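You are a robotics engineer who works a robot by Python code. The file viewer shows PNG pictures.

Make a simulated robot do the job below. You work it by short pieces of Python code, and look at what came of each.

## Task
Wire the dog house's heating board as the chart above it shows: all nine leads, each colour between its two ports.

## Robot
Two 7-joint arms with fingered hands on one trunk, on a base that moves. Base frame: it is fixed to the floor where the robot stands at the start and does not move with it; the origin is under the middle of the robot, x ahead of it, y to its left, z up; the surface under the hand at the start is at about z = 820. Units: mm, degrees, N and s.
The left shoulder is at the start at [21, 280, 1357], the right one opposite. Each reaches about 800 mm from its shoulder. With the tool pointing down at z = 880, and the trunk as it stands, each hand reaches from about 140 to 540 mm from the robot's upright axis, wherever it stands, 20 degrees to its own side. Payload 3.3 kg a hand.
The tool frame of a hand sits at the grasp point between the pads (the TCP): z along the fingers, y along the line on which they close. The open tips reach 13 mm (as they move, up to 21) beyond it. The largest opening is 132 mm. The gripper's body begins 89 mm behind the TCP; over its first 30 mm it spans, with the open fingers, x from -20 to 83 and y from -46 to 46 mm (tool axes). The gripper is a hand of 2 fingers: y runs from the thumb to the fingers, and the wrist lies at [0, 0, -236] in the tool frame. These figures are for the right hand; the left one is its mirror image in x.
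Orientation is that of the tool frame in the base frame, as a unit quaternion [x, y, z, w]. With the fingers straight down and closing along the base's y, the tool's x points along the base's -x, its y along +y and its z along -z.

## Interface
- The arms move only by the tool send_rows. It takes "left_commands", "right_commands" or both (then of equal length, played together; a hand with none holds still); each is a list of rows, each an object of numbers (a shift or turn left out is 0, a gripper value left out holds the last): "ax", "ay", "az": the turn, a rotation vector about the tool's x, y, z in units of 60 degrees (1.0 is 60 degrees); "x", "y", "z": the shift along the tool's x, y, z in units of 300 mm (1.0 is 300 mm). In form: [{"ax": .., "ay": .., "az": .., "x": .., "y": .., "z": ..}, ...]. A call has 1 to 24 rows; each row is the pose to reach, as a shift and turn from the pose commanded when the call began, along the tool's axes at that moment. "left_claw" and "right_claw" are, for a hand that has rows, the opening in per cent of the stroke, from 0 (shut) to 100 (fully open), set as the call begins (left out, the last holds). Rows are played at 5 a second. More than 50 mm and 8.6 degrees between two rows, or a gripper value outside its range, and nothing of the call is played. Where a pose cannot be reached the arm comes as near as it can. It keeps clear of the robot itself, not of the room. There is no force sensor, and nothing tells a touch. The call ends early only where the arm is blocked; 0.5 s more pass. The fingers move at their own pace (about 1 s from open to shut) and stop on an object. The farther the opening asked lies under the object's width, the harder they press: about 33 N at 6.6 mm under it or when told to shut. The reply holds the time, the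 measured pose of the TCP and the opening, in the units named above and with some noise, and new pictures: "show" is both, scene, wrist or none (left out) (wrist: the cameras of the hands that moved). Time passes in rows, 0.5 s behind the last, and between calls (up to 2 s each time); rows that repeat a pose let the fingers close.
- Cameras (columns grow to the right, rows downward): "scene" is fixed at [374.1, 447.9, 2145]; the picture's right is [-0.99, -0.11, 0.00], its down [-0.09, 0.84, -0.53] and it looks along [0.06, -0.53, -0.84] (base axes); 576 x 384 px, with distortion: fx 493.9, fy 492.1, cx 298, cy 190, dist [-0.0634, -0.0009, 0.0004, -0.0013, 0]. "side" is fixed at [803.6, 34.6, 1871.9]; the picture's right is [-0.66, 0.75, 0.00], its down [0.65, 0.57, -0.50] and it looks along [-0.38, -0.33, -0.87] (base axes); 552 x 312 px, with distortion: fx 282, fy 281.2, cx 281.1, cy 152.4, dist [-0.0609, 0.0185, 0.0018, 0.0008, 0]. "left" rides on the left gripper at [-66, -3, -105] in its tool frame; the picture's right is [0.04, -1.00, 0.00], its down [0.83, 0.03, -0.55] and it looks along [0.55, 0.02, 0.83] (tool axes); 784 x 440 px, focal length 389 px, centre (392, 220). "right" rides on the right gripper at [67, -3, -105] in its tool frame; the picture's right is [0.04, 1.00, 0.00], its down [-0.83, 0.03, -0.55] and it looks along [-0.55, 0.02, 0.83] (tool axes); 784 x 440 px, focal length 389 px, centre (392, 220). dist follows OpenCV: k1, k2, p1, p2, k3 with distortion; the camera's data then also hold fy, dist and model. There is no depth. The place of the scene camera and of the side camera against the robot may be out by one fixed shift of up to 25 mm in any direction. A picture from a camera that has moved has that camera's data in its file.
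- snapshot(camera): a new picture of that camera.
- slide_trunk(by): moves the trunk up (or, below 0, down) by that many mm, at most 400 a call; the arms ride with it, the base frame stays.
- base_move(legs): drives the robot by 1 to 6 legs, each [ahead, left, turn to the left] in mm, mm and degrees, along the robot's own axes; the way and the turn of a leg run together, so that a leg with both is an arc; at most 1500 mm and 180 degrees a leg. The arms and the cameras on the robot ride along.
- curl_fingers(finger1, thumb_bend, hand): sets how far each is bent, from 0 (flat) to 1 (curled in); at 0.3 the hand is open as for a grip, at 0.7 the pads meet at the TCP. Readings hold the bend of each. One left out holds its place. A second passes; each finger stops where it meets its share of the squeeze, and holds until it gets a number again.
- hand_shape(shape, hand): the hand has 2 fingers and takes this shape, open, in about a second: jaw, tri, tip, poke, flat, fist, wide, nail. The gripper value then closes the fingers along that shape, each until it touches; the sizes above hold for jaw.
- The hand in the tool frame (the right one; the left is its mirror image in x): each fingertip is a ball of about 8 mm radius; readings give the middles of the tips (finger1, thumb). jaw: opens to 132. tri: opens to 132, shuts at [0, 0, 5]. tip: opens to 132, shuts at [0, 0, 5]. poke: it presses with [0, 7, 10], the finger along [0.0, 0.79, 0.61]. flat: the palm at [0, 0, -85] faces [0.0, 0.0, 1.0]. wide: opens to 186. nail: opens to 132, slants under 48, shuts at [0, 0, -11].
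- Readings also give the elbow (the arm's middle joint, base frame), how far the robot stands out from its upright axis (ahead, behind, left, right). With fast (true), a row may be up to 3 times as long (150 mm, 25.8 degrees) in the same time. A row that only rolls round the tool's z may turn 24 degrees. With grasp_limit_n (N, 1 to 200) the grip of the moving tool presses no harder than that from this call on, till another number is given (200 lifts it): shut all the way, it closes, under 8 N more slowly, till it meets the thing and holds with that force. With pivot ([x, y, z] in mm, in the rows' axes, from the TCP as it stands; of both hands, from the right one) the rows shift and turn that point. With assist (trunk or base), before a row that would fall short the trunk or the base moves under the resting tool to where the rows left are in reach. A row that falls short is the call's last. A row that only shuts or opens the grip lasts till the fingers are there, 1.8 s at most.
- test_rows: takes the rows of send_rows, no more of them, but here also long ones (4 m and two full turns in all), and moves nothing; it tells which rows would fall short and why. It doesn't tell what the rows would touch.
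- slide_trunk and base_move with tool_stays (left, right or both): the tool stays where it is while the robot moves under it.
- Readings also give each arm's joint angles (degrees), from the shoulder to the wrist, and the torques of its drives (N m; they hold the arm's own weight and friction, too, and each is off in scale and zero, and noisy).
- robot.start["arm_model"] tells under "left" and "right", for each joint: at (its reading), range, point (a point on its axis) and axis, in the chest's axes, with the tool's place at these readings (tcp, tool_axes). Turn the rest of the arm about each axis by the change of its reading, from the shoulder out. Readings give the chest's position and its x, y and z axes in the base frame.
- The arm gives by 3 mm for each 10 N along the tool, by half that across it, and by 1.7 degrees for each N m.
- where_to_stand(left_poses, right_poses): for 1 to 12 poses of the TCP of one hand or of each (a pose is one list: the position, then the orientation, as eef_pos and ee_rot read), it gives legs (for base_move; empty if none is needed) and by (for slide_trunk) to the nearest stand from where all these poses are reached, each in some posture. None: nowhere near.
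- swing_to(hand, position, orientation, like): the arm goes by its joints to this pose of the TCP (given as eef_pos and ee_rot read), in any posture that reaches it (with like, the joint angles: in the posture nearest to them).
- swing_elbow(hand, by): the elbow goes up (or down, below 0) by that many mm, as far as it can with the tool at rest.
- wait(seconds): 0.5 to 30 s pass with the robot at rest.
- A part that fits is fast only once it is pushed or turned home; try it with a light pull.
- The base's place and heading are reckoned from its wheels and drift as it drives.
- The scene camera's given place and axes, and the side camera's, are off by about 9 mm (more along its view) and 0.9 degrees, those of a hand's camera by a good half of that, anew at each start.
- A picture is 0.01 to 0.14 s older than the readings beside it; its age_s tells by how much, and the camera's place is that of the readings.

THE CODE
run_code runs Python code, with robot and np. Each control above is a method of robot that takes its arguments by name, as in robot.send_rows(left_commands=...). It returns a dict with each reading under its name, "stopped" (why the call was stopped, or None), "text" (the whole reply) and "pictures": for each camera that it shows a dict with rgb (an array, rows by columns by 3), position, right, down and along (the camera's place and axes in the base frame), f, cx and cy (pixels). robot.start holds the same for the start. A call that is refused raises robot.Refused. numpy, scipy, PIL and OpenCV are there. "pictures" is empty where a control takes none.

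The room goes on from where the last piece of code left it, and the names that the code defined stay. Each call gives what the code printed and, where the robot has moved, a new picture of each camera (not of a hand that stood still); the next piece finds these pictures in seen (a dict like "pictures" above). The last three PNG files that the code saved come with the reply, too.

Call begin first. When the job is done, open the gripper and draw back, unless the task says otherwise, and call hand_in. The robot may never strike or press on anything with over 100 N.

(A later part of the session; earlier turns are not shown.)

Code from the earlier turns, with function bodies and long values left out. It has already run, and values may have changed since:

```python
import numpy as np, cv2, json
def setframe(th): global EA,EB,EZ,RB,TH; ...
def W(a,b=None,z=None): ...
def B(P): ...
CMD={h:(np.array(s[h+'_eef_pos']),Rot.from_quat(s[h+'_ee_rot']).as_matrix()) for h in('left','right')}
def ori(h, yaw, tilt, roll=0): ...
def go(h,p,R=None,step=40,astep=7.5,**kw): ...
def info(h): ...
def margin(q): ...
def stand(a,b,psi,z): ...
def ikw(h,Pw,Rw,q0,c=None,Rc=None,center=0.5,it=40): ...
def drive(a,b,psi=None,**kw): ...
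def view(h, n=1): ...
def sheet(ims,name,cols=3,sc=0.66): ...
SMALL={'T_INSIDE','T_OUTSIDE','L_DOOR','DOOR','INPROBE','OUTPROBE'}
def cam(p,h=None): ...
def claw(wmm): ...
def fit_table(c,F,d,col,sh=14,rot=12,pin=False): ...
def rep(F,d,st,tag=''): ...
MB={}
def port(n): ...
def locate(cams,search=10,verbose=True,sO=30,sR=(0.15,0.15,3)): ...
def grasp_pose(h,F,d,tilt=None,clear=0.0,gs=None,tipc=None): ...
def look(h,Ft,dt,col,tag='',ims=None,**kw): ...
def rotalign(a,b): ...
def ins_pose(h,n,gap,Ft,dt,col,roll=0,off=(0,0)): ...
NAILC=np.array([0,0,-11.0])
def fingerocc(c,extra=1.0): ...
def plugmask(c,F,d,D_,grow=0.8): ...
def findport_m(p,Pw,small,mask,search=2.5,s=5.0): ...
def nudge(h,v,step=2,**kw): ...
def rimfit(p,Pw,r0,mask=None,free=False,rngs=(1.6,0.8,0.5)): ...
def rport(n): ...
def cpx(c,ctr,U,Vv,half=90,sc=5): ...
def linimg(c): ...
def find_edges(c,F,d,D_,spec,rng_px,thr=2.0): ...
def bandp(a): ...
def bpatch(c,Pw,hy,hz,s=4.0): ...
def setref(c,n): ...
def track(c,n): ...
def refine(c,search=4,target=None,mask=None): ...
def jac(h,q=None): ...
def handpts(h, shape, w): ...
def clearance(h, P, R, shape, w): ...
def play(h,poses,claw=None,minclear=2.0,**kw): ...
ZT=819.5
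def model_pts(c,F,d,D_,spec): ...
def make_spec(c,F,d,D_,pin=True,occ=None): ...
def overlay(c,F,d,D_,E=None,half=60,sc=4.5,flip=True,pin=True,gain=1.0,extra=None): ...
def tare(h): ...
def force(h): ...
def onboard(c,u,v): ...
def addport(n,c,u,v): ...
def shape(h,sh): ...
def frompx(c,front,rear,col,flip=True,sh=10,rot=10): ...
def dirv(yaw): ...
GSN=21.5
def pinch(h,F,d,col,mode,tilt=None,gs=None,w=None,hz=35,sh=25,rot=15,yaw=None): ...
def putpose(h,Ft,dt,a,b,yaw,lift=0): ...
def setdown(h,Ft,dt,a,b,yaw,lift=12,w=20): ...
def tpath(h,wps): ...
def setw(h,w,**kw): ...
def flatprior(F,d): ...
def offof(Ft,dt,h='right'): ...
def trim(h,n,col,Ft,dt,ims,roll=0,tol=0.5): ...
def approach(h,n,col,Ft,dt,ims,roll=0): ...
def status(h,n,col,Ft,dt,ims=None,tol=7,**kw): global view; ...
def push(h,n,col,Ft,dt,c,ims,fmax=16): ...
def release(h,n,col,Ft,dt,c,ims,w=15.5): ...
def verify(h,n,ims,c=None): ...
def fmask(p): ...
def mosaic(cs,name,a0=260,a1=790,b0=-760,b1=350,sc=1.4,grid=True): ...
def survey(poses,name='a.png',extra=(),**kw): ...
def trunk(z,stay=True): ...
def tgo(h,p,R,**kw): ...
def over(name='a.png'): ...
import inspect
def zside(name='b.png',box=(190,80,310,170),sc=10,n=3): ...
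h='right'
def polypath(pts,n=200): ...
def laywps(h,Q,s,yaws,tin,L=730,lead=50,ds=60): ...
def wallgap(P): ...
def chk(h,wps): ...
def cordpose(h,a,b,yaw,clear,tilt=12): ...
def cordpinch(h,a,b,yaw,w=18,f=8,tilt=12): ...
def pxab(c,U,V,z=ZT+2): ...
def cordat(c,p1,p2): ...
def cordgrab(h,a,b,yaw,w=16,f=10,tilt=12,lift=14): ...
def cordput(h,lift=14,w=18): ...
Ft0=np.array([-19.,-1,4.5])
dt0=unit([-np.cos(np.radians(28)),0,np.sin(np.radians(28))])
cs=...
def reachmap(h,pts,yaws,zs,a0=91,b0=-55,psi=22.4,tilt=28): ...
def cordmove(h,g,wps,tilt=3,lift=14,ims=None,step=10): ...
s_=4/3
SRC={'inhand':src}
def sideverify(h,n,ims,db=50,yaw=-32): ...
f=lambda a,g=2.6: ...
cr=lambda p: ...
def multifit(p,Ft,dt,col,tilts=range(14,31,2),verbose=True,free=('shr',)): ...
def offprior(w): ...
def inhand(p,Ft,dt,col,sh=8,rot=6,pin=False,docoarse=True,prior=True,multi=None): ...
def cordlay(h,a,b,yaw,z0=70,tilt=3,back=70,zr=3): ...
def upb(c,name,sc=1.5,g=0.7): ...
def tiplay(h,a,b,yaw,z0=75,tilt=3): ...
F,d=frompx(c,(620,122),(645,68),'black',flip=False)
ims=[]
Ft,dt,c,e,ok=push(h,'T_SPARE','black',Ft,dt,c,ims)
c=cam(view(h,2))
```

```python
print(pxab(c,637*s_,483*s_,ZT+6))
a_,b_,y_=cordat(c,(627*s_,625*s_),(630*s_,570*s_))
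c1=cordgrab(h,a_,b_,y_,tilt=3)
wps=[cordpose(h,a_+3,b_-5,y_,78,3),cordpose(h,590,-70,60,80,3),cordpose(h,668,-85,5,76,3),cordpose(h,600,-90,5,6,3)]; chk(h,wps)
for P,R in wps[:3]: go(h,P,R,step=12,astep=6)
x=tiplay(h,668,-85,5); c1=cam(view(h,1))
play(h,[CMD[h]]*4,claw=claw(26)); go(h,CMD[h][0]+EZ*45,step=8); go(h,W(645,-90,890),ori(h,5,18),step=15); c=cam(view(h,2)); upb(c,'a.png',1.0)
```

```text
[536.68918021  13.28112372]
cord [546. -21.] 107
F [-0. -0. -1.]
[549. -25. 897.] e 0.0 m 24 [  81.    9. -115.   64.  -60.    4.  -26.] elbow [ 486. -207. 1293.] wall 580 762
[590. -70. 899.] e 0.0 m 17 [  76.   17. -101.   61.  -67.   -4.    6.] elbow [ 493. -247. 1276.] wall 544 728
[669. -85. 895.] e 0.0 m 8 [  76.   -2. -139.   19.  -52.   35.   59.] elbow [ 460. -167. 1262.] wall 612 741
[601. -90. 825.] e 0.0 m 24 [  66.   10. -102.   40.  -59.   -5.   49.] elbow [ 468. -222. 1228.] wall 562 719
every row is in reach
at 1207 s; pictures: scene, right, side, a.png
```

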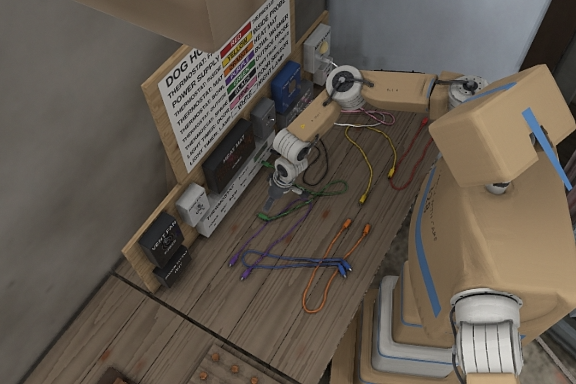

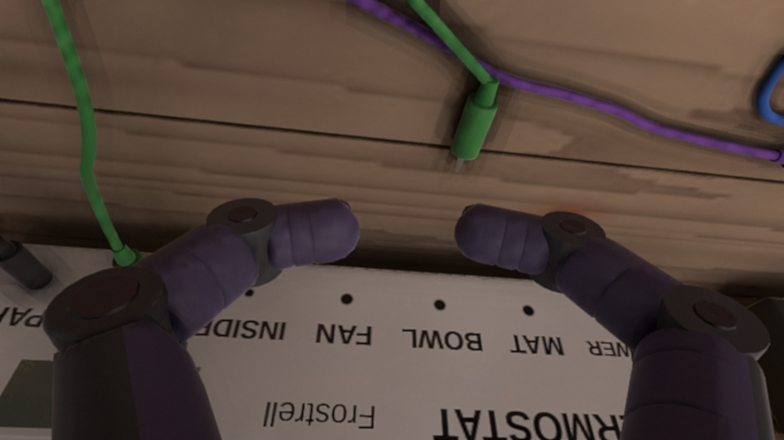

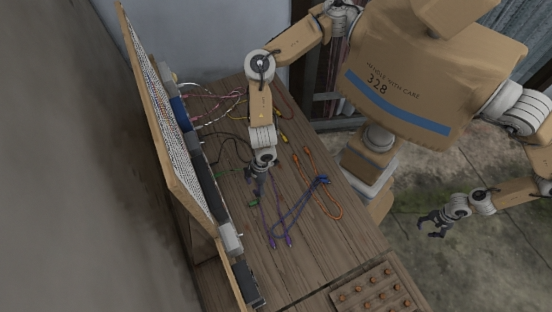

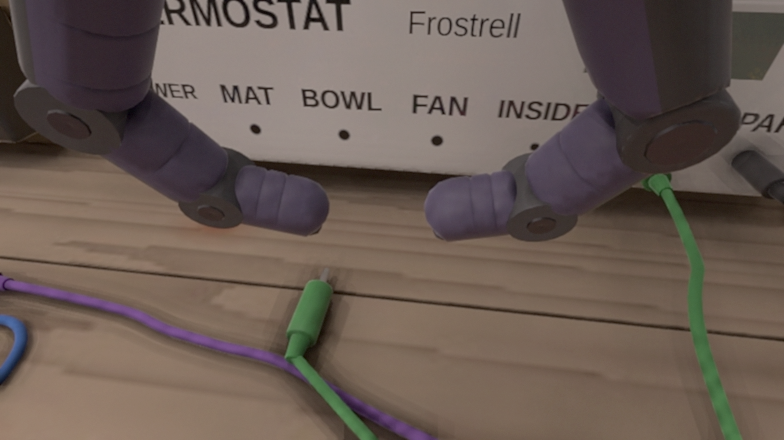

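```python
F,d=frompx(c,(466,150),(484,104),'green',flip=False)
Ft,dt,ims=pinch(h,F,d,'green','nail'); ims=ims[-2:]
wps=[(W(655,-80,880),ori(h,-5,30)),(W(660,-200,970),ori(h,0,34)),(W(680,-270,995),ori(h,0,28))]; chk(h,wps+[ins_pose(h,'OUTPROBE',-13,Ft,dt,'green')])
for P,R in wps: go(h,P,R,step=20,astep=6)
Ft,dt,p=look(h,Ft,dt,'green','held',None)
Ft,dt,c,e=approach(h,'OUTPROBE','green',Ft,dt,ims); sheet(ims,'a.png',4,0.75); info(h)
```

```text
green F [671.5 -53.7 826.4] yaw -1.0 pitch 0.6 n 95 inl 78 med 0.25
hover F [670.  -55.9 825.9] yaw -0.3 pitch -1.2 n 98 inl 66 med 0.27
near F [671.5 -54.7 826.2] yaw -0.5 pitch -0.6 n 93 inl 58 med 0.34
down: along -0.7 side 0.4 up 3.7 z 829.7 lag -1.2 F [ 0.  0. -5.]
held (w0 9.9) Ft [-18.27  -0.85   4.09] tilt 28.7 side -1.2 gs 23.2 off [ 2.1 -0.1  3.8] n 51 inl 32 med 0.34 w 6.9
[655. -80. 880.] e 0.0 m 27 [  71.   16. -107.   68.  -56.  -38.   77.] elbow [ 485. -246. 1249.] wall 543 726
[ 660. -200.  970.] e 0.0 m 21 [  79.   47. -102.  104.  -62.  -45.   74.] elbow [ 488. -395. 1302.] wall 399 598
[ 680. -270.  995.] e 0.0 m 22 [ 83.  59. -99. 101. -61. -31.  60.] elbow [ 465. -451. 1325.] wall 339 541
[ 738. -271.  979.] e 0.0 m 30 [ 80.  54. -98.  83. -53. -25.  45.] elbow [ 476. -428. 1312.] wall 365 551
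every row is in reach
held Ft [-18.55  -0.35   3.55] tilt 26.5 side -0.5 gs 23.1 off [2.1 0.4 4.2] n 67 inl 32 med 0.54 w 6.2
 TIP [-27.6   1.2  -1. ] y/p 0.2 0.7 | tilt 25.8 gs 22.9 off 4.7 fit 41/64 w 6.2 | 5 (0.98, 46, 0) res 1.6 lag [ 1.5 -1.2  1.4] F [ 0. -0. -0.]
 TIP [-21.2   1.2   0. ] y/p -0.0 0.1 | tilt 25.5 gs 22.8 off 4.8 fit 39/64 w 6.2 | 5 (0.98, 48, 0) res 3.0 lag [ 1.6 -2.4  1.5] F [ 1.  0. -1.]
 TIP [-7.8 -0.9 -0. ] y/p 0.0 -0.3 | tilt 25.6 gs 22.8 off 4.8 fit 37/64 w 6.2 | 3 (0.98, 22, 3) res 1.6 lag [ 1.3 -1.4  1.3] F [ 1. -0. -1.]
 TIP [-3.1  0.   0.1] y/p -0.0 -0.2 | tilt 25.5 gs 22.7 off 4.8 fit 39/63 w 6.2 | 2 (None, 15, 3) res 1.6 lag [ 0.9 -1.9  1.2] F [ 0. -0. -0.]
right abz [ 722.  -273.1  979.2] cmd [ 722.9 -273.3  980.3] w 6.2 q [90.8, 52.1, -113.4, 86.9, -52.7, -19.5, 54.9] elbow [ 482. -429. 1341.] t 1227.8
at 1228 s; pictures: scene, right, side, a.png
```

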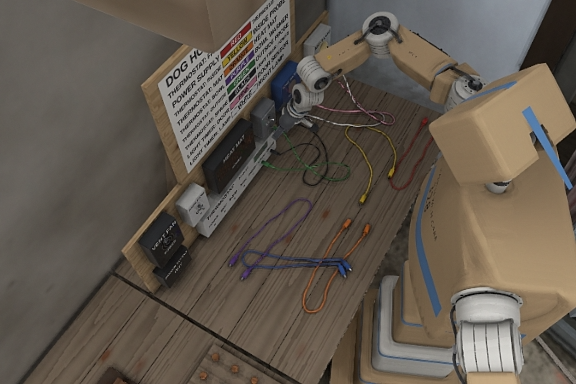

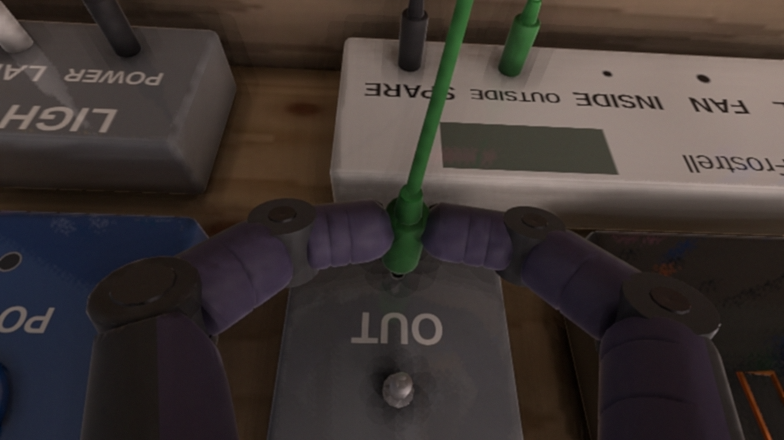

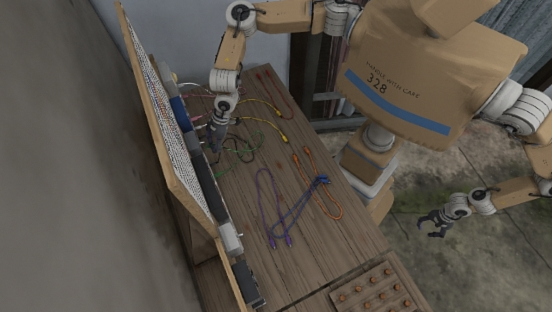

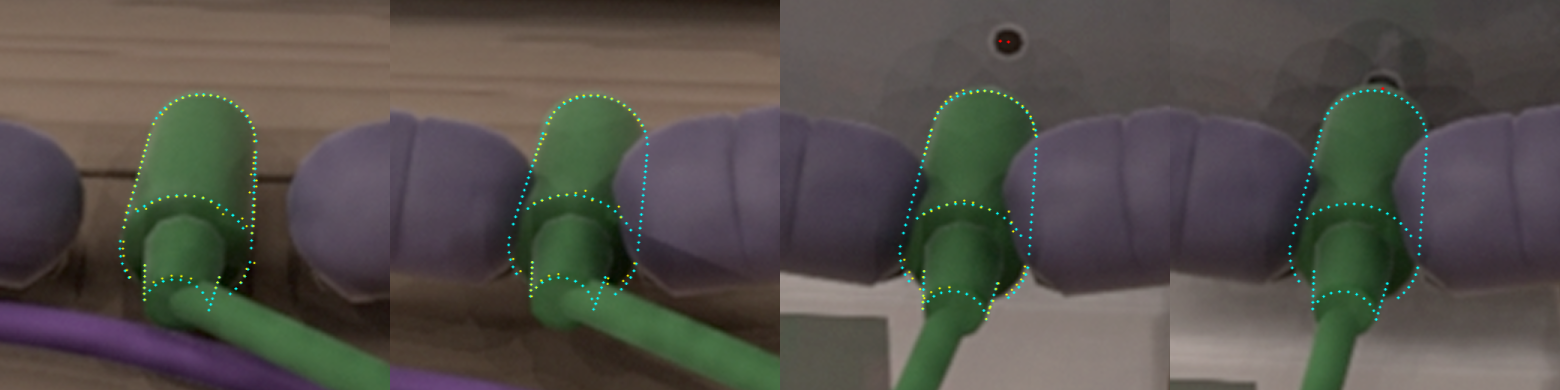

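```python
src=inspect.getsource(release).replace("w=15.5):","w=15.5,up2=(-10,0,16)):").replace("W(-10,0,16),step=6","W(*up2),step=6"); SRC['release']=src; exec(src)
ims=[]; Ft,dt,c,e,ok=push(h,'OUTPROBE','green',Ft,dt,c,ims)
if ok:
    release(h,'OUTPROBE','green',Ft,dt,c,ims,up2=(-22,0,9)); go(h,CMD[h][0]+W(0,0,15),step=15); sideverify(h,'OUTPROBE',ims,db=-50,yaw=32)
sheet(ims,'a.png',3,0.9); info(h)
```

```text
depth/force -1.7/0 -0.7/0 0.3/1 1.7/2 2.8/2 4.0/3 5.8/3 7.0/4 7.3/6 8.4/9 8.9/11 11.5/9 13.0/9 13.3/11 13.5/15 13.5/18
TIP [13.5 -0.1  0.6] y/p -0.5 1.9 | tilt 23.1 gs 22.7 off 4.9 fit 48/65 w 5.9 | 2 (None, None, 3) res 1.4 lag [ 9.7 -1.7  2. ] F [18.  0.  3.]
seated 13.5 of 13.15
pull TIP [13.4 -0.2  0.6] y/p -0.7 1.0 | tilt 24.4 gs 23.2 off 5.4 fit 41/57 w 4.1 | 2 (None, None, 3) res 0.8 lag [-0.2 -1.6  0.9] F [-4. -1.  3.]
OUTPROBE green gap to face 0.21 fit 69 96 ports 6
right abz [ 686.1 -322.2 1017.1] cmd [ 688.  -321.7 1017.8] w 19.8 q [98.9, 72.6, -115.2, 96.4, -48.4, -5.2, 12.8] elbow [ 423. -510. 1354.] t 1259.7
at 1260 s; pictures: scene, right, side, a.png
```

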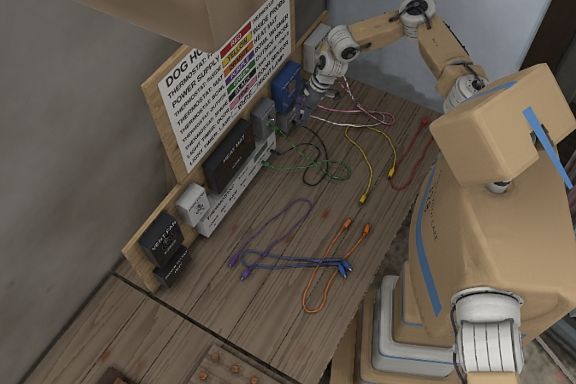

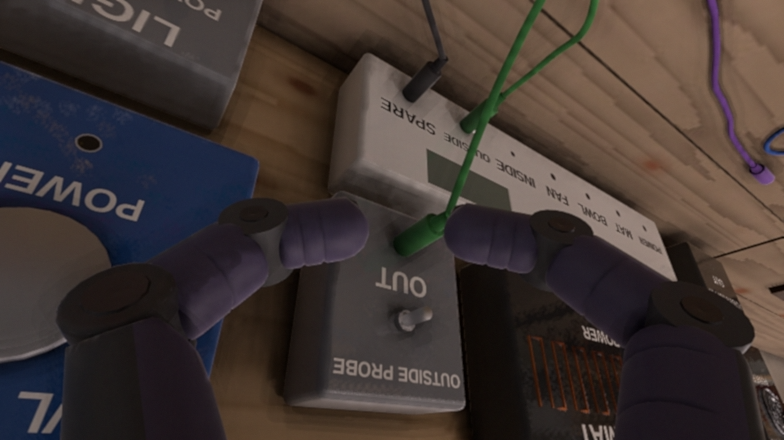

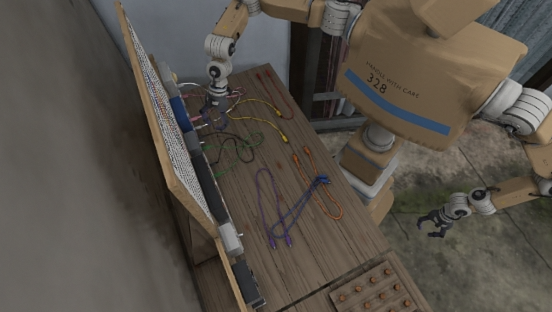

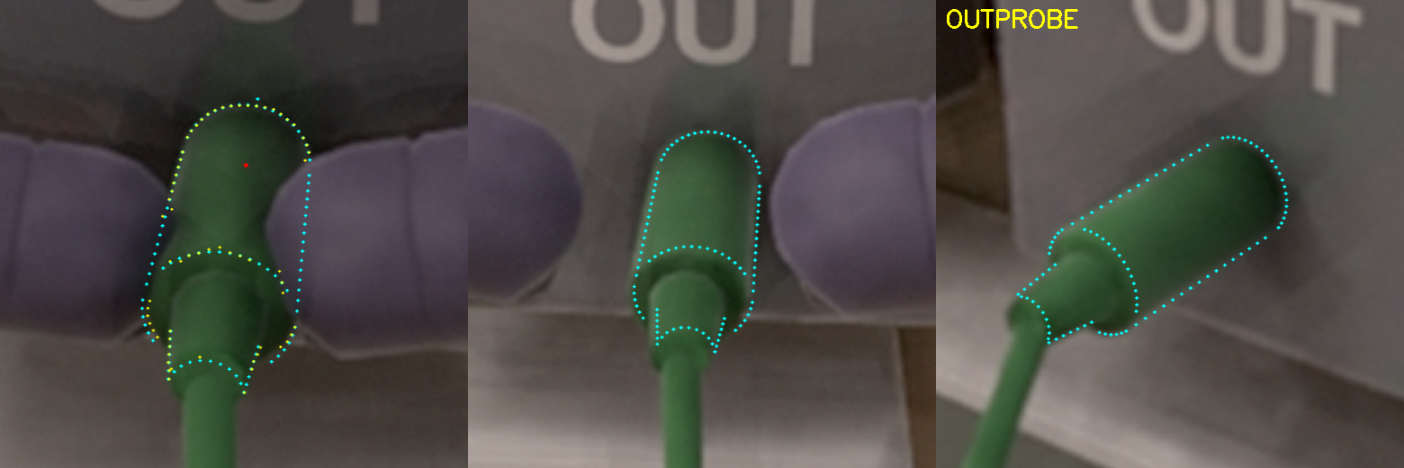

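```python
PP={'PSU':(220,864),'VENT':(225,984),'T_POWER':(60,864),'INPROBE':(96,984),'T_MAT':(6,864),'T_BOWL':(-48,864),'MAT':(-90,984),'T_FAN':(-102,864),'T_INSIDE':(-156,864),'BOWL':(-410,984)}
def bestm(h,P,R,c_,Rc_):
    best=-99
    for q in ([70,50,-100,80,-40,0,60],[40,20,-60,60,-60,-40,90],[90,60,-130,70,-30,0,40]):
        q,e,pt=ikw(h,P,R,np.array(q,float),c_,Rc_,it=40)
        if e<1.5: best=max(best,margin(q))
    return best
print(' '*22,' '.join('%8s'%k for k in PP))
for psi in(40,52,64,76):
    a0=105; b0=250-(305-np.cos(np.radians(psi))*(295-a0))/np.sin(np.radians(psi))
    for z in(1320,1400):
        c_,Rc_=stand(a0,b0,psi,z); row=[]
        for k,(b,zz) in PP.items():
            row.append('%4d%4d'%tuple(bestm(h,W(a,b,zz-5+dz),ori(h,0,26),c_,Rc_) for a,dz in((740,0),(685,30))))
        print('psi %d b0 %4d z %d  '%(psi,b0,z),' '.join(row))
```

```text
PSU     VENT  T_POWER  INPROBE    T_MAT   T_BOWL      MAT    T_FAN T_INSIDE     BOWL
psi 40 b0    1 z 1320    -99  20   19  20   26  14   12  10   25  15   28  17   13   6   32  21   38  29   39  27
psi 40 b0    1 z 1400    -99 -99  -99  21   33  33   19  12   45  32   46  35   23  14   49  41   53  49   49  38
psi 52 b0   11 z 1320     30  13    9   7   22  12    9   6   26  14   33  19   11   2   42  27   42  25   32  25
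psi 52 b0   11 z 1400    -99  35   27   9   42  27   16  10   44  32   50  41   31  17   57  42   59  40   46  40
psi 64 b0    3 z 1320     20  11    8   6   24  11    5   2   33  16   38  22   19   3   36  20   36  21   14   9
psi 64 b0    3 z 1400     32  26   14   8   42  28   15   6   50  39   54  37   29  14   52  35   53  36   26  13
psi 76 b0  -16 z 1320     18  10    5   2   33  15    4 -99   35  20   32  17   15 -99   32  17   35  20  -99 -99
psi 76 b0  -16 z 1400     36  20   13   7   48  35   18   3   52  36   49  33   25  10   49  33   52  36   15   2
at 1260 s; pictures: none, as the robot has not moved
```

```python
go(h,W(600,-330,1020),ori(h,30,15),step=30); go(h,W(540,-330,1020),ori(h,20,10),step=30); trunk(1400)
drive(91,-55,55); drive(100,-20,55); info(h)
cs=survey([(580,-60,1000,20,8),(580,140,1000,20,8)],b0=-330,b1=340,sc=1.5,a0=400)
locate(cs); upb(cs[-1],'b.png',2,0.7)
```

```text
chest z 1398.1
base [ 90. -56.] 54.7 [327.0, 298.0, 571.0, 624.0]
base [103. -19.] 54.7 [327.0, 291.0, 571.0, 624.0]
right abz [ 627.1  -14.  1020.8] cmd [ 627.1  -14.  1020.8] w 20.0 q [97.9, 74.6, -120.7, 120.3, -61.5, -16.5, 44.3] elbow [ 625. -237. 1396.] t 1266.8
locate [7, 4] shift [ 0.6 -3.2 -0.6] rot [ 0.1   0.28 -0.14] max res 5.1 O [ 756.7 -268.9  863.2]
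at 1273 s; pictures: scene, right, left, side, a.png, b.png
```

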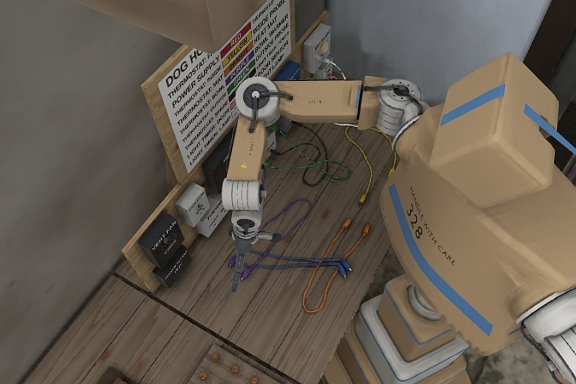

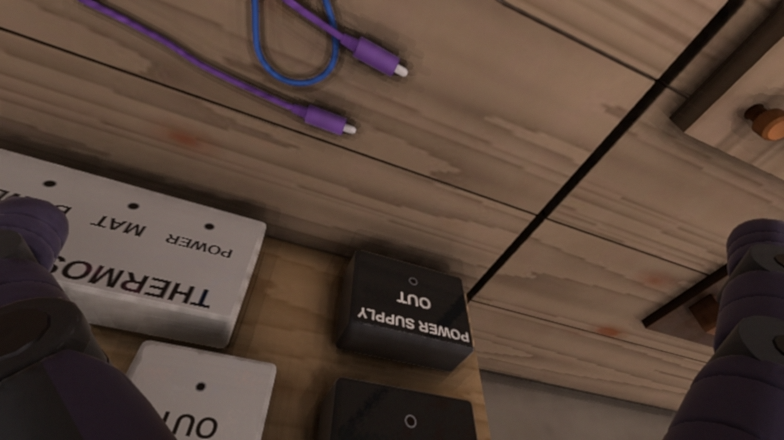

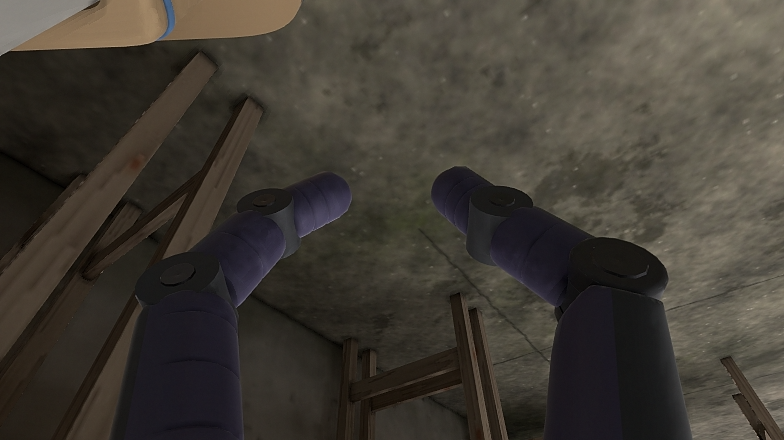

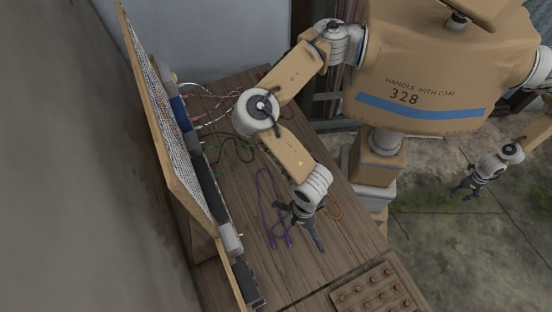

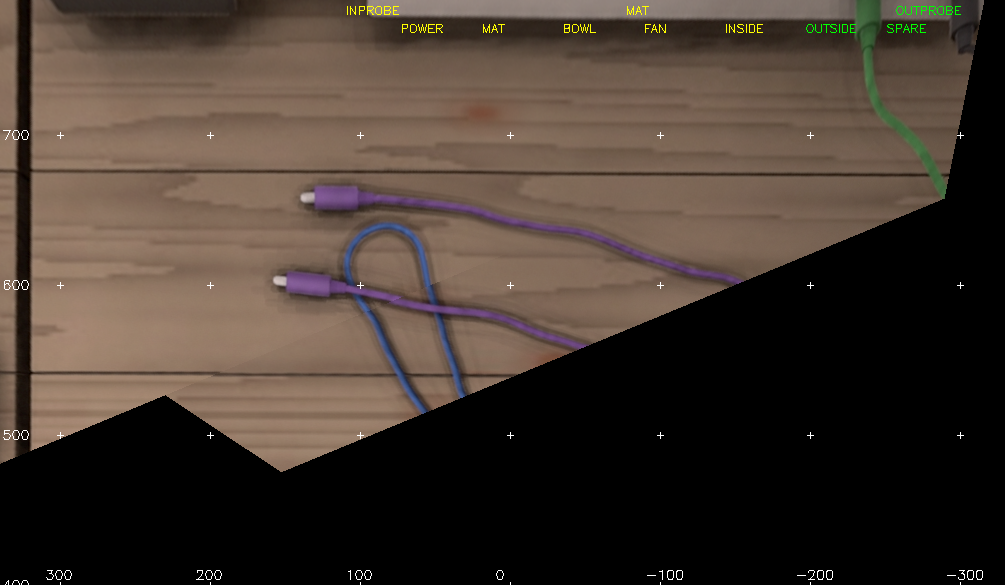

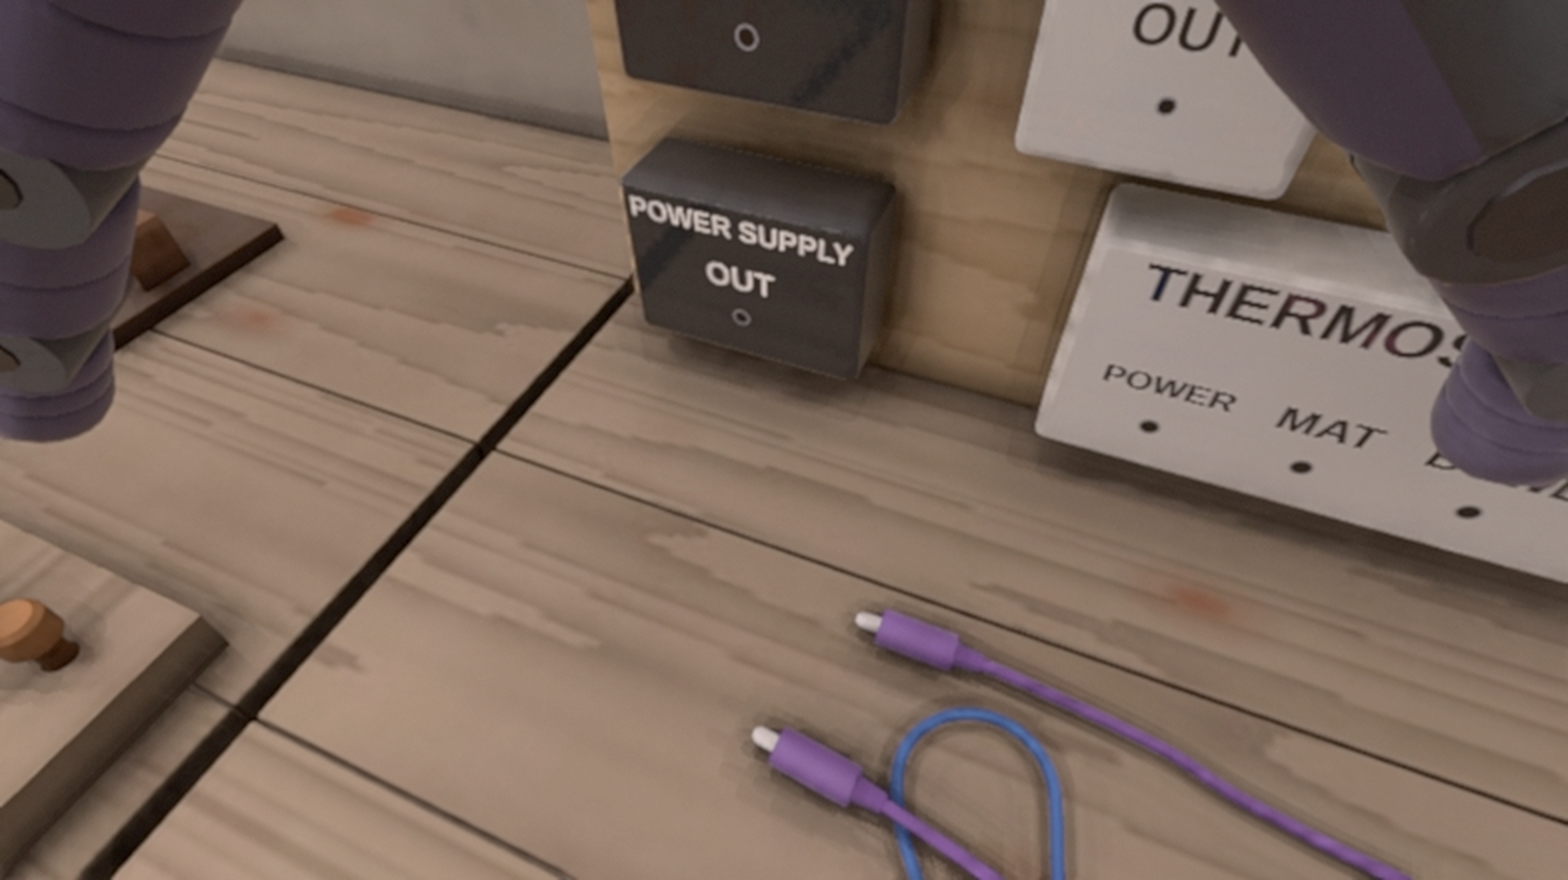

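```python
c=refine(cs[-1]); print(c['D'].keys(),c['res'],c['k'].round(2),SMALL)
MB['PSU']=addport('PSU',c,413,281); MB['VENT']=addport('VENT',c,410,421); print(B(port('PSU')),B(port('VENT')))
F,d=frompx(cs[-1],(878,625),(958,655),'purple')
go(h,W(600,80,980),ori(h,60,10)); shape(h,'nail'); setw(h,21)
G,R=grasp_pose(h,F,d,28,0,gs=GSN,tipc=NAILC); print(clearance(h,G,R,'nail',21))
chk(h,[(G+EZ*35,R),(G,R),(W(650,60,880),ori(h,50,28)),(W(680,-50,880),ori(h,0,28)),ins_pose(h,'T_BOWL',-9,Ft0,dt0,'purple')])
```

```text
dict_keys(['INPROBE', 'T_BOWL', 'T_MAT', 'T_POWER']) 5.112540804446439 [-0.4   0.48  0.57 -0.11  0.09 -0.04] {'T_INSIDE', 'L_DOOR', 'DOOR', 'OUTPROBE', 'INPROBE', 'T_OUTSIDE'}
PSU [  0.   500.24  -0.89] 0.8
VENT [  0.   493.62 119.37] 0.92
[757.85405203 231.31653047 864.19605398] [758.65036263 224.44518475 984.1792085 ]
purple F [656.8 129.3 825. ] yaw 86.5 pitch -3.7 n 73 inl 63 med 0.14
32.4
[656. 113. 856.] e 0.0 m 36 [  56.   51. -111.   71.  -11.    0.  -12.] elbow [ 604. -148. 1283.] wall 668 824
[656. 113. 821.] e 0.0 m 38 [  50.   45. -108.   59.   -9.    4.  -13.] elbow [ 587. -134. 1254.] wall 677 824
[650.  60. 880.] e 0.0 m 49 [ 42.  61. -91.  95. -16. -35.  14.] elbow [ 599. -210. 1282.] wall 606 780
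[680. -50. 880.] e 0.0 m 43 [ 30.  62. -73.  97. -40. -55.  67.] elbow [ 588. -232. 1271.] wall 583 753
[738. -52. 859.] e 0.0 m 51 [ 32.  60. -74.  80. -33. -43.  56.] elbow [ 588. -219. 1265.] wall 594 767
every row is in reach
at 1279 s; pictures: scene, right, side
```

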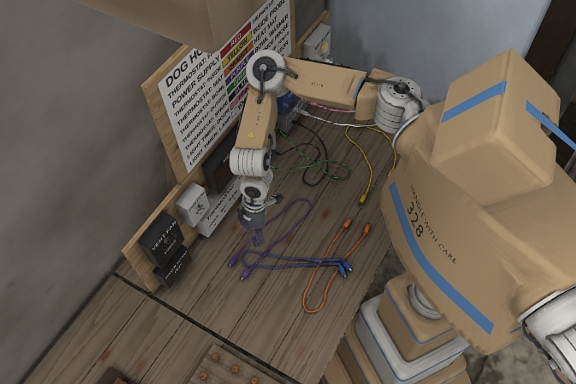

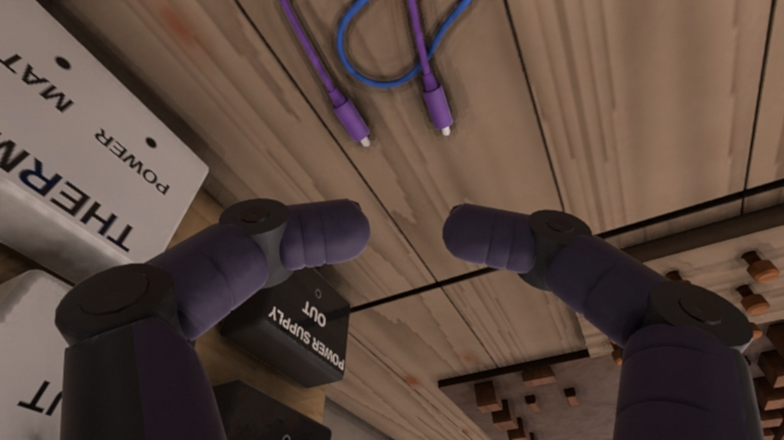

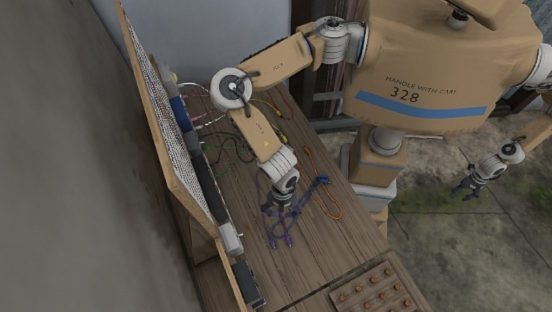

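```python
def ready(h,Ft,dt,p):
    sg=1 if h=='right' else -1; t=np.degrees(np.arctan2(dt[2],-sg*dt[0])); return t>19 and p['w']>=4.9
Ft,dt,ims=pinch(h,F,d,'purple','nail'); ims=ims[-2:]
for P,R in [(W(645,95,865),ori(h,75,28)),(W(635,20,880),ori(h,35,30)),(W(680,-52,878),ori(h,0,28))]: go(h,P,R,step=20,astep=7)
Ft,dt,p=look(h,Ft,dt,'purple','held',None)
if ready(h,Ft,dt,p): Ft,dt,c,e=approach(h,'T_BOWL','purple',Ft,dt,ims)
sheet(ims,'a.png',4,0.75); info(h)
```

```text
hover F [656.3 128.  825.8] yaw 89.3 pitch -0.7 n 99 inl 72 med 0.26
near F [655.8 128.8 825.1] yaw 89.2 pitch -0.0 n 100 inl 67 med 0.21
down: along -1.3 side -1.2 up 4.7 z 830.1 lag 2.4 F [-0. -1.  2.]
held (w0 8.1) Ft [-17.77  -0.57   4.87] tilt 27.7 side -0.0 gs 23.1 off [ 2.7 -0.2  5.1] n 72 inl 48 med 0.23 w 4.8
held Ft [-18.17  -0.95   3.88] tilt 24.6 side -0.8 gs 22.7 off [ 2.4 -0.3  5.3] n 51 inl 37 med 0.23 w 4.4
right abz [680.1 -53.1 875.9] cmd [680. -52. 878.] w 4.4 q [46.0, 61.3, -96.1, 97.4, -39.9, -52.7, 78.2] elbow [ 609. -209. 1290.] t 1294.7
at 1295 s; pictures: scene, right, side, a.png
```

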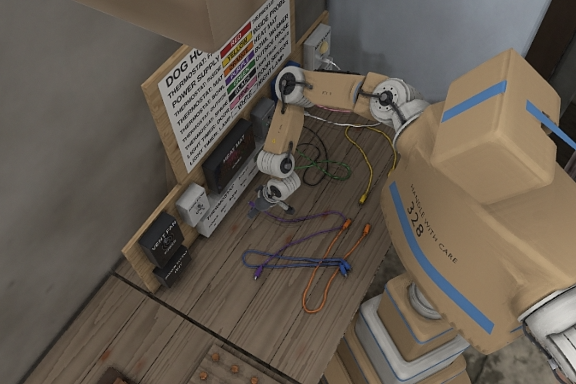

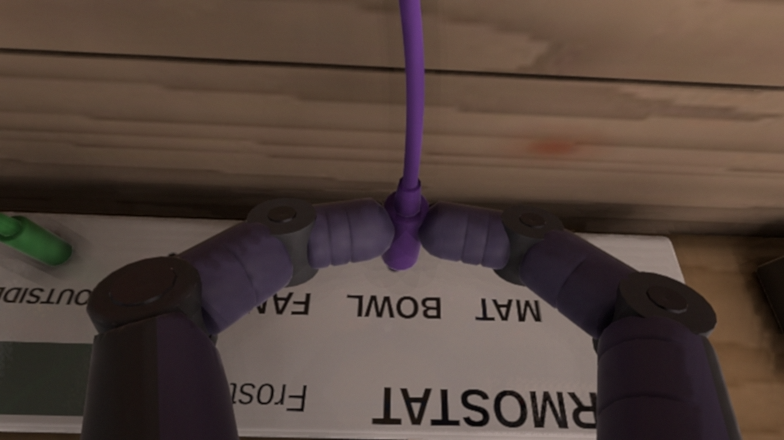

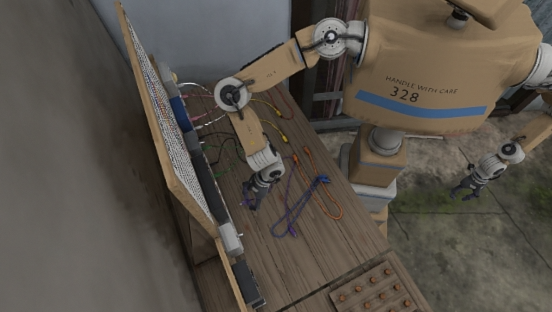

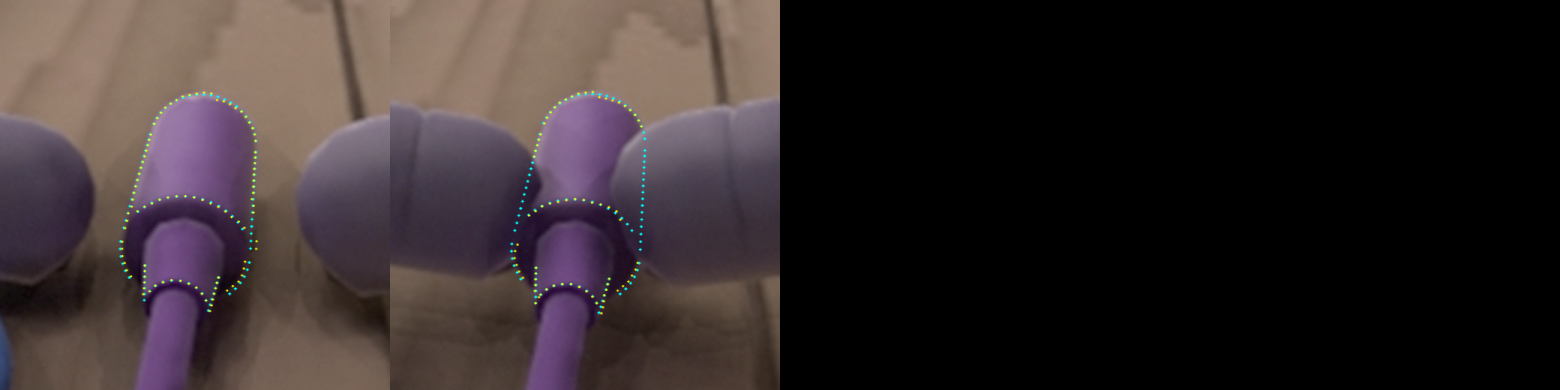

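```python
old="    servo_to(h,c,*gp(F,d,-1.2),step=5)\n"
new=old+"""    for k_ in range(3):
        c=cam(view(h,1)); pt,Rt=toolfrom(c); zt_=(pt+Rt@c['tips'].mean(0))[2]-(ZT+tipz(tilt)); fz=force(h)[2]
        if fz<-3.5 or zt_<-2.3 or (fz<-2 and zt_<-1.3): break
        go(h,CMD[h][0]-EZ*0.8,step=2)
"""
assert old in SRC['pinch']; SRC['pinch']=SRC['pinch'].replace(old,new); exec(SRC['pinch'])
F,d,c=setdown(h,Ft,dt,690,-52,0)
F,d,st=fit_table(c,F,d,'purple',45,30); rep(F,d,st); upb(c,'b.png',1.0)
```

```text
F [723.1 -33.7 826.3] yaw 15.9 pitch 1.1 n 102 inl 83 med 0.17
at 1300 s; pictures: scene, right, side, b.png
```

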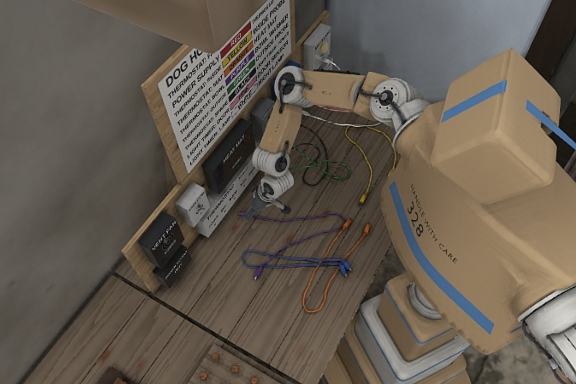

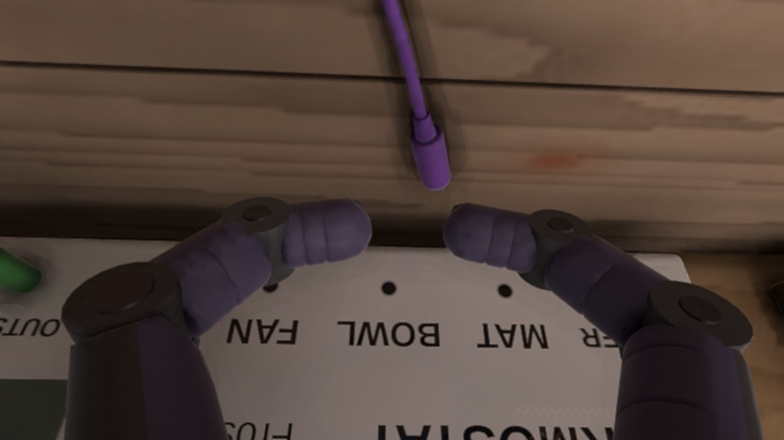

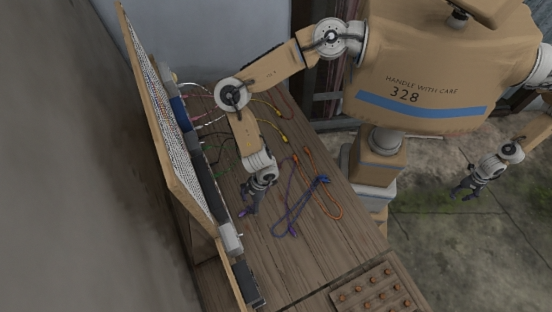

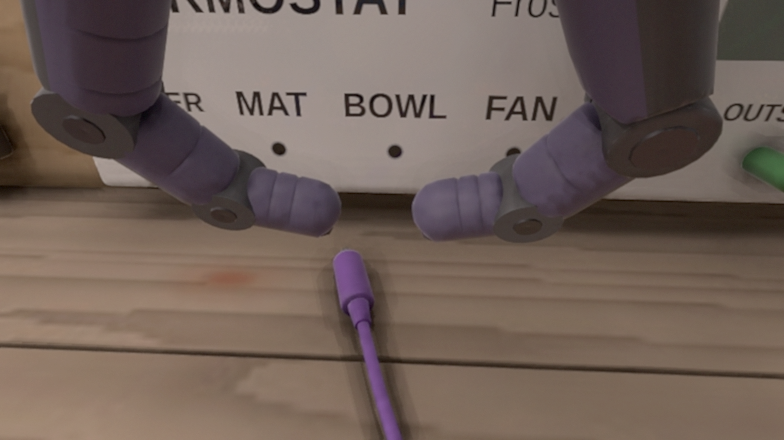

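```python
locate([c]+cs)
Ft,dt,ims=pinch(h,F,d,'purple','nail'); ims=ims[-1:]
go(h,W(692,-48,858),ori(h,3,28),step=15,astep=6)
Ft,dt,p=look(h,Ft,dt,'purple','held',None)
if ready(h,Ft,dt,p): Ft,dt,c,e=approach(h,'T_BOWL','purple',Ft,dt,ims)
sheet(ims,'a.png',3,0.85); info(h)
```

```text
locate [2, 7, 5] shift [ 0.  -0.   0.4] rot [-0.05  0.11  0.03] max res 5.5 O [ 756.7 -268.9  863.5]
hover F [721.9 -33.9 826. ] yaw 15.7 pitch -0.5 n 97 inl 74 med 0.17
near F [722.3 -34.  826.2] yaw 16.1 pitch 0.5 n 98 inl 60 med 0.38
down: along 1.5 side 0.1 up 3.1 z 828.9 lag 1.8 F [ 1.  1. -4.]
held (w0 8.6) Ft [-16.94  -1.32   2.13] tilt 25.7 side -0.8 gs 20.9 off [1.9 0.7 4. ] n 69 inl 42 med 0.39 w 6.4
held Ft [-16.87  -1.36   2.21] tilt 25.6 side -0.8 gs 20.9 off [1.9 0.6 4.1] n 67 inl 34 med 0.43 w 6.4
 TIP [-23.8  -0.3  -1.3] y/p -0.2 0.0 | tilt 25.6 gs 21.0 off 4.6 fit 43/69 w 6.1 | 2 (0.98, 48, 0) res 1.0 lag [-2.1  0.1  1.2] F [ 0. -0.  1.]
 TIP [-21.3   0.5   0.5] y/p 0.1 0.4 | tilt 25.2 gs 20.9 off 4.7 fit 36/69 w 6.1 | 1 (0.98, 48, 0) res 0.5 lag [-1.8 -0.3  0.9] F [ 1. -0. -2.]
 TIP [-8.4  1.  -0.5] y/p 0.7 0.1 | tilt 25.4 gs 20.7 off 4.7 fit 40/66 w 6.1 | 1 (0.95, 26, 3) res 3.2 lag [-1.7 -0.9  1.4] F [ 0.  0. -0.]
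 TIP [-3.   0.7 -0.4] y/p 0.8 0.5 | tilt 25.1 gs 20.7 off 4.8 fit 40/67 w 6.1 | 1 (None, 16, 3) res 2.3 lag [-2.2 -1.   1.7] F [ 0. -0.  0.]
 TIP [-2.6 -0.2 -0.9] y/p 0.9 0.6 | tilt 25.0 gs 20.7 off 4.7 fit 41/66 w 6.1 | 1 (0.95, 19, 3) res 1.3 lag [-1.7 -0.4  2.3] F [ 0. -0.  0.]
 TIP [-1.5 -0.1  0.7] y/p 0.2 2.3 | tilt 23.3 gs 20.7 off 4.6 fit 48/66 w 6.1 | 1 (None, None, 3) res 2.3 lag [-2.  -0.8  2.1] F [ 1.  0. -1.]
 TIP [-5.6 -0.6 -0.4] y/p -0.1 0.1 | tilt 23.0 gs 20.6 off 4.7 fit 39/64 w 6.1 | 1 (0.94, 25, 3) res 2.5 lag [-2.4 -0.2  2.5] F [ 1. -0. -0.]
 TIP [-4.1  0.7  0.7] y/p -0.0 0.2 | tilt 22.9 gs 20.7 off 4.7 fit 45/65 w 6.1 | 1 (None, 16, 3) res 1.5 lag [-1.8 -1.1  1.7] F [ 1.  0. -2.]
 TIP [-3.6 -0.2  0.1] y/p -0.1 0.2 | tilt 23.0 gs 20.7 off 4.7 fit 43/65 w 6.1 | 1 (None, 18, 3) res 2.0 lag [-1.3 -0.5  2. ] F [ 1. -0. -1.]
 TIP [-2.2 -0.6 -0.4] y/p -0.1 0.3 | tilt 22.9 gs 20.7 off 4.7 fit 50/64 w 6.1 | 1 (None, 16, 3) res 1.7 lag [-1.6 -0.1  2.5] F [ 1. -0. -1.]
 TIP [-2.3 -0.6  0.2] y/p -0.2 0.4 | tilt 22.8 gs 20.6 off 4.7 fit 46/63 w 6.1 | 1 (None, 12, 3) res 1.7 lag [-1.3  0.1  2.1] F [ 1.  0. -2.]
 TIP [-1.7 -0.   0.8] y/p -0.0 0.3 | tilt 22.8 gs 20.6 off 4.7 fit 46/64 w 6.1 | 2 (None, None, 3) res 1.9 lag [-1.6 -0.2  1.5] F [ 1.  0. -1.]
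right abz [728.9 -52.3 860.1] cmd [728.1 -51.9 860.8] w 6.1 q [47.5, 61.1, -94.4, 82.5, -36.2, -35.0, 66.8] elbow [ 609. -208. 1289.] t 1323.6
at 1324 s; pictures: scene, right, side, a.png
```

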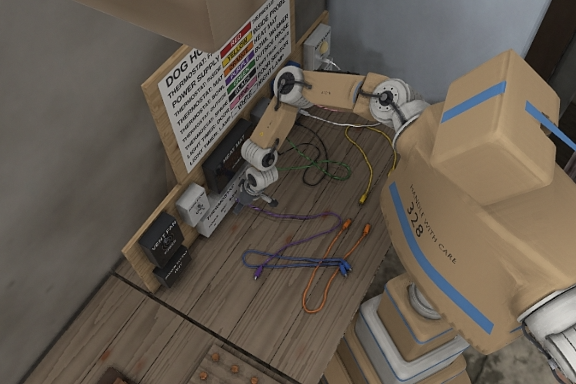

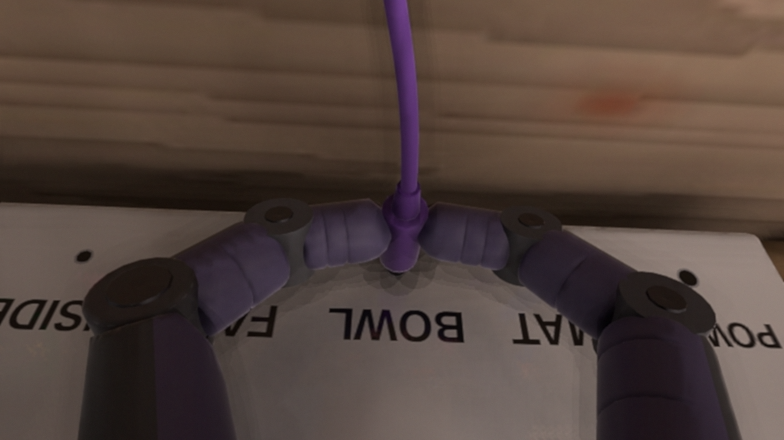

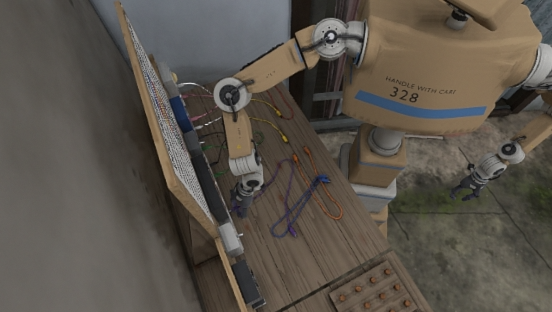

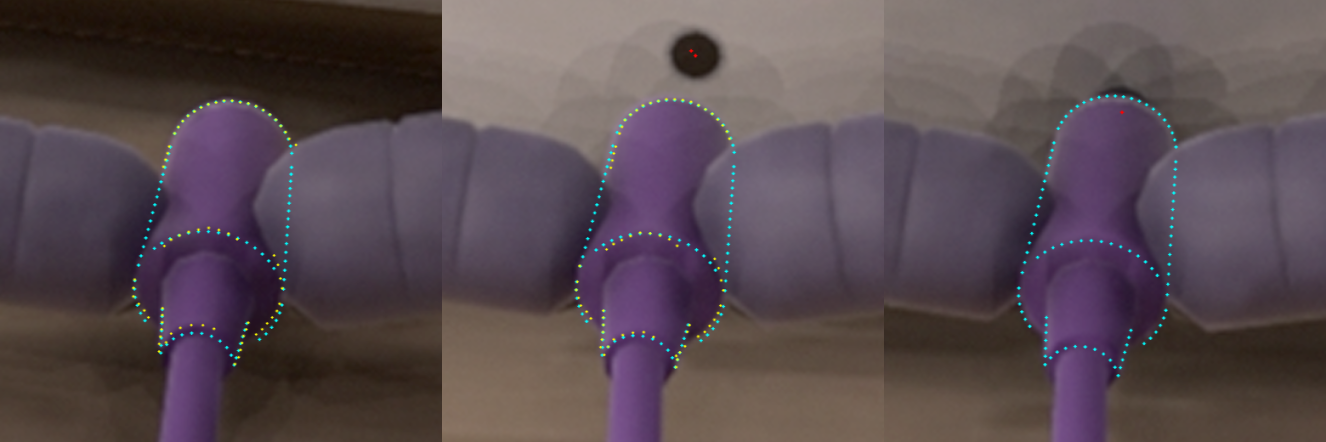

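```python
ims=[]; Ft,dt,c,e,ok=push(h,'T_BOWL','purple',Ft,dt,c,ims)
if ok:
    release(h,'T_BOWL','purple',Ft,dt,c,ims); sideverify(h,'T_BOWL',ims,db=-50,yaw=32)
    go(h,W(590,60,910),ori(h,75,12),step=30); c=cam(view(h,2)); upb(c,'b.png',1.2,0.85)
sheet(ims,'a.png',3,0.8); info(h)
```

```text
depth/force -0.4/-1 1.1/2 2.0/3 2.6/4 3.4/5 4.2/6 4.6/8 5.4/11 8.1/10 9.2/9 9.6/12 9.7/14 9.9/18
TIP [ 9.9  0.4 -0.3] y/p -0.5 1.3 | tilt 21.6 gs 20.1 off 5.1 fit 41/66 w 5.6 | 2 (None, None, 3) res 1.9 lag [ 6.9 -0.8  2.6] F [18.  2.  3.]
seated 9.9 of 9.25
pull TIP [ 9.8  0.3 -0.2] y/p -0.6 1.1 | tilt 22.2 gs 20.3 off 5.1 fit 43/68 w 5.4 | 2 (None, None, 3) res 2.6 lag [-3.1 -0.8  2.4] F [ 2. -0.  1.]
T_BOWL purple gap to face -0.03 fit 68 101 ports 3
right abz [590.9  59.2 910.5] cmd [590.  60. 910.] w 21.4 q [61.7, 57.9, -99.3, 100.8, -46.6, -23.9, 13.4] elbow [ 623. -169. 1315.] t 1351.6
at 1352 s; pictures: scene, right, side, b.png, a.png
```

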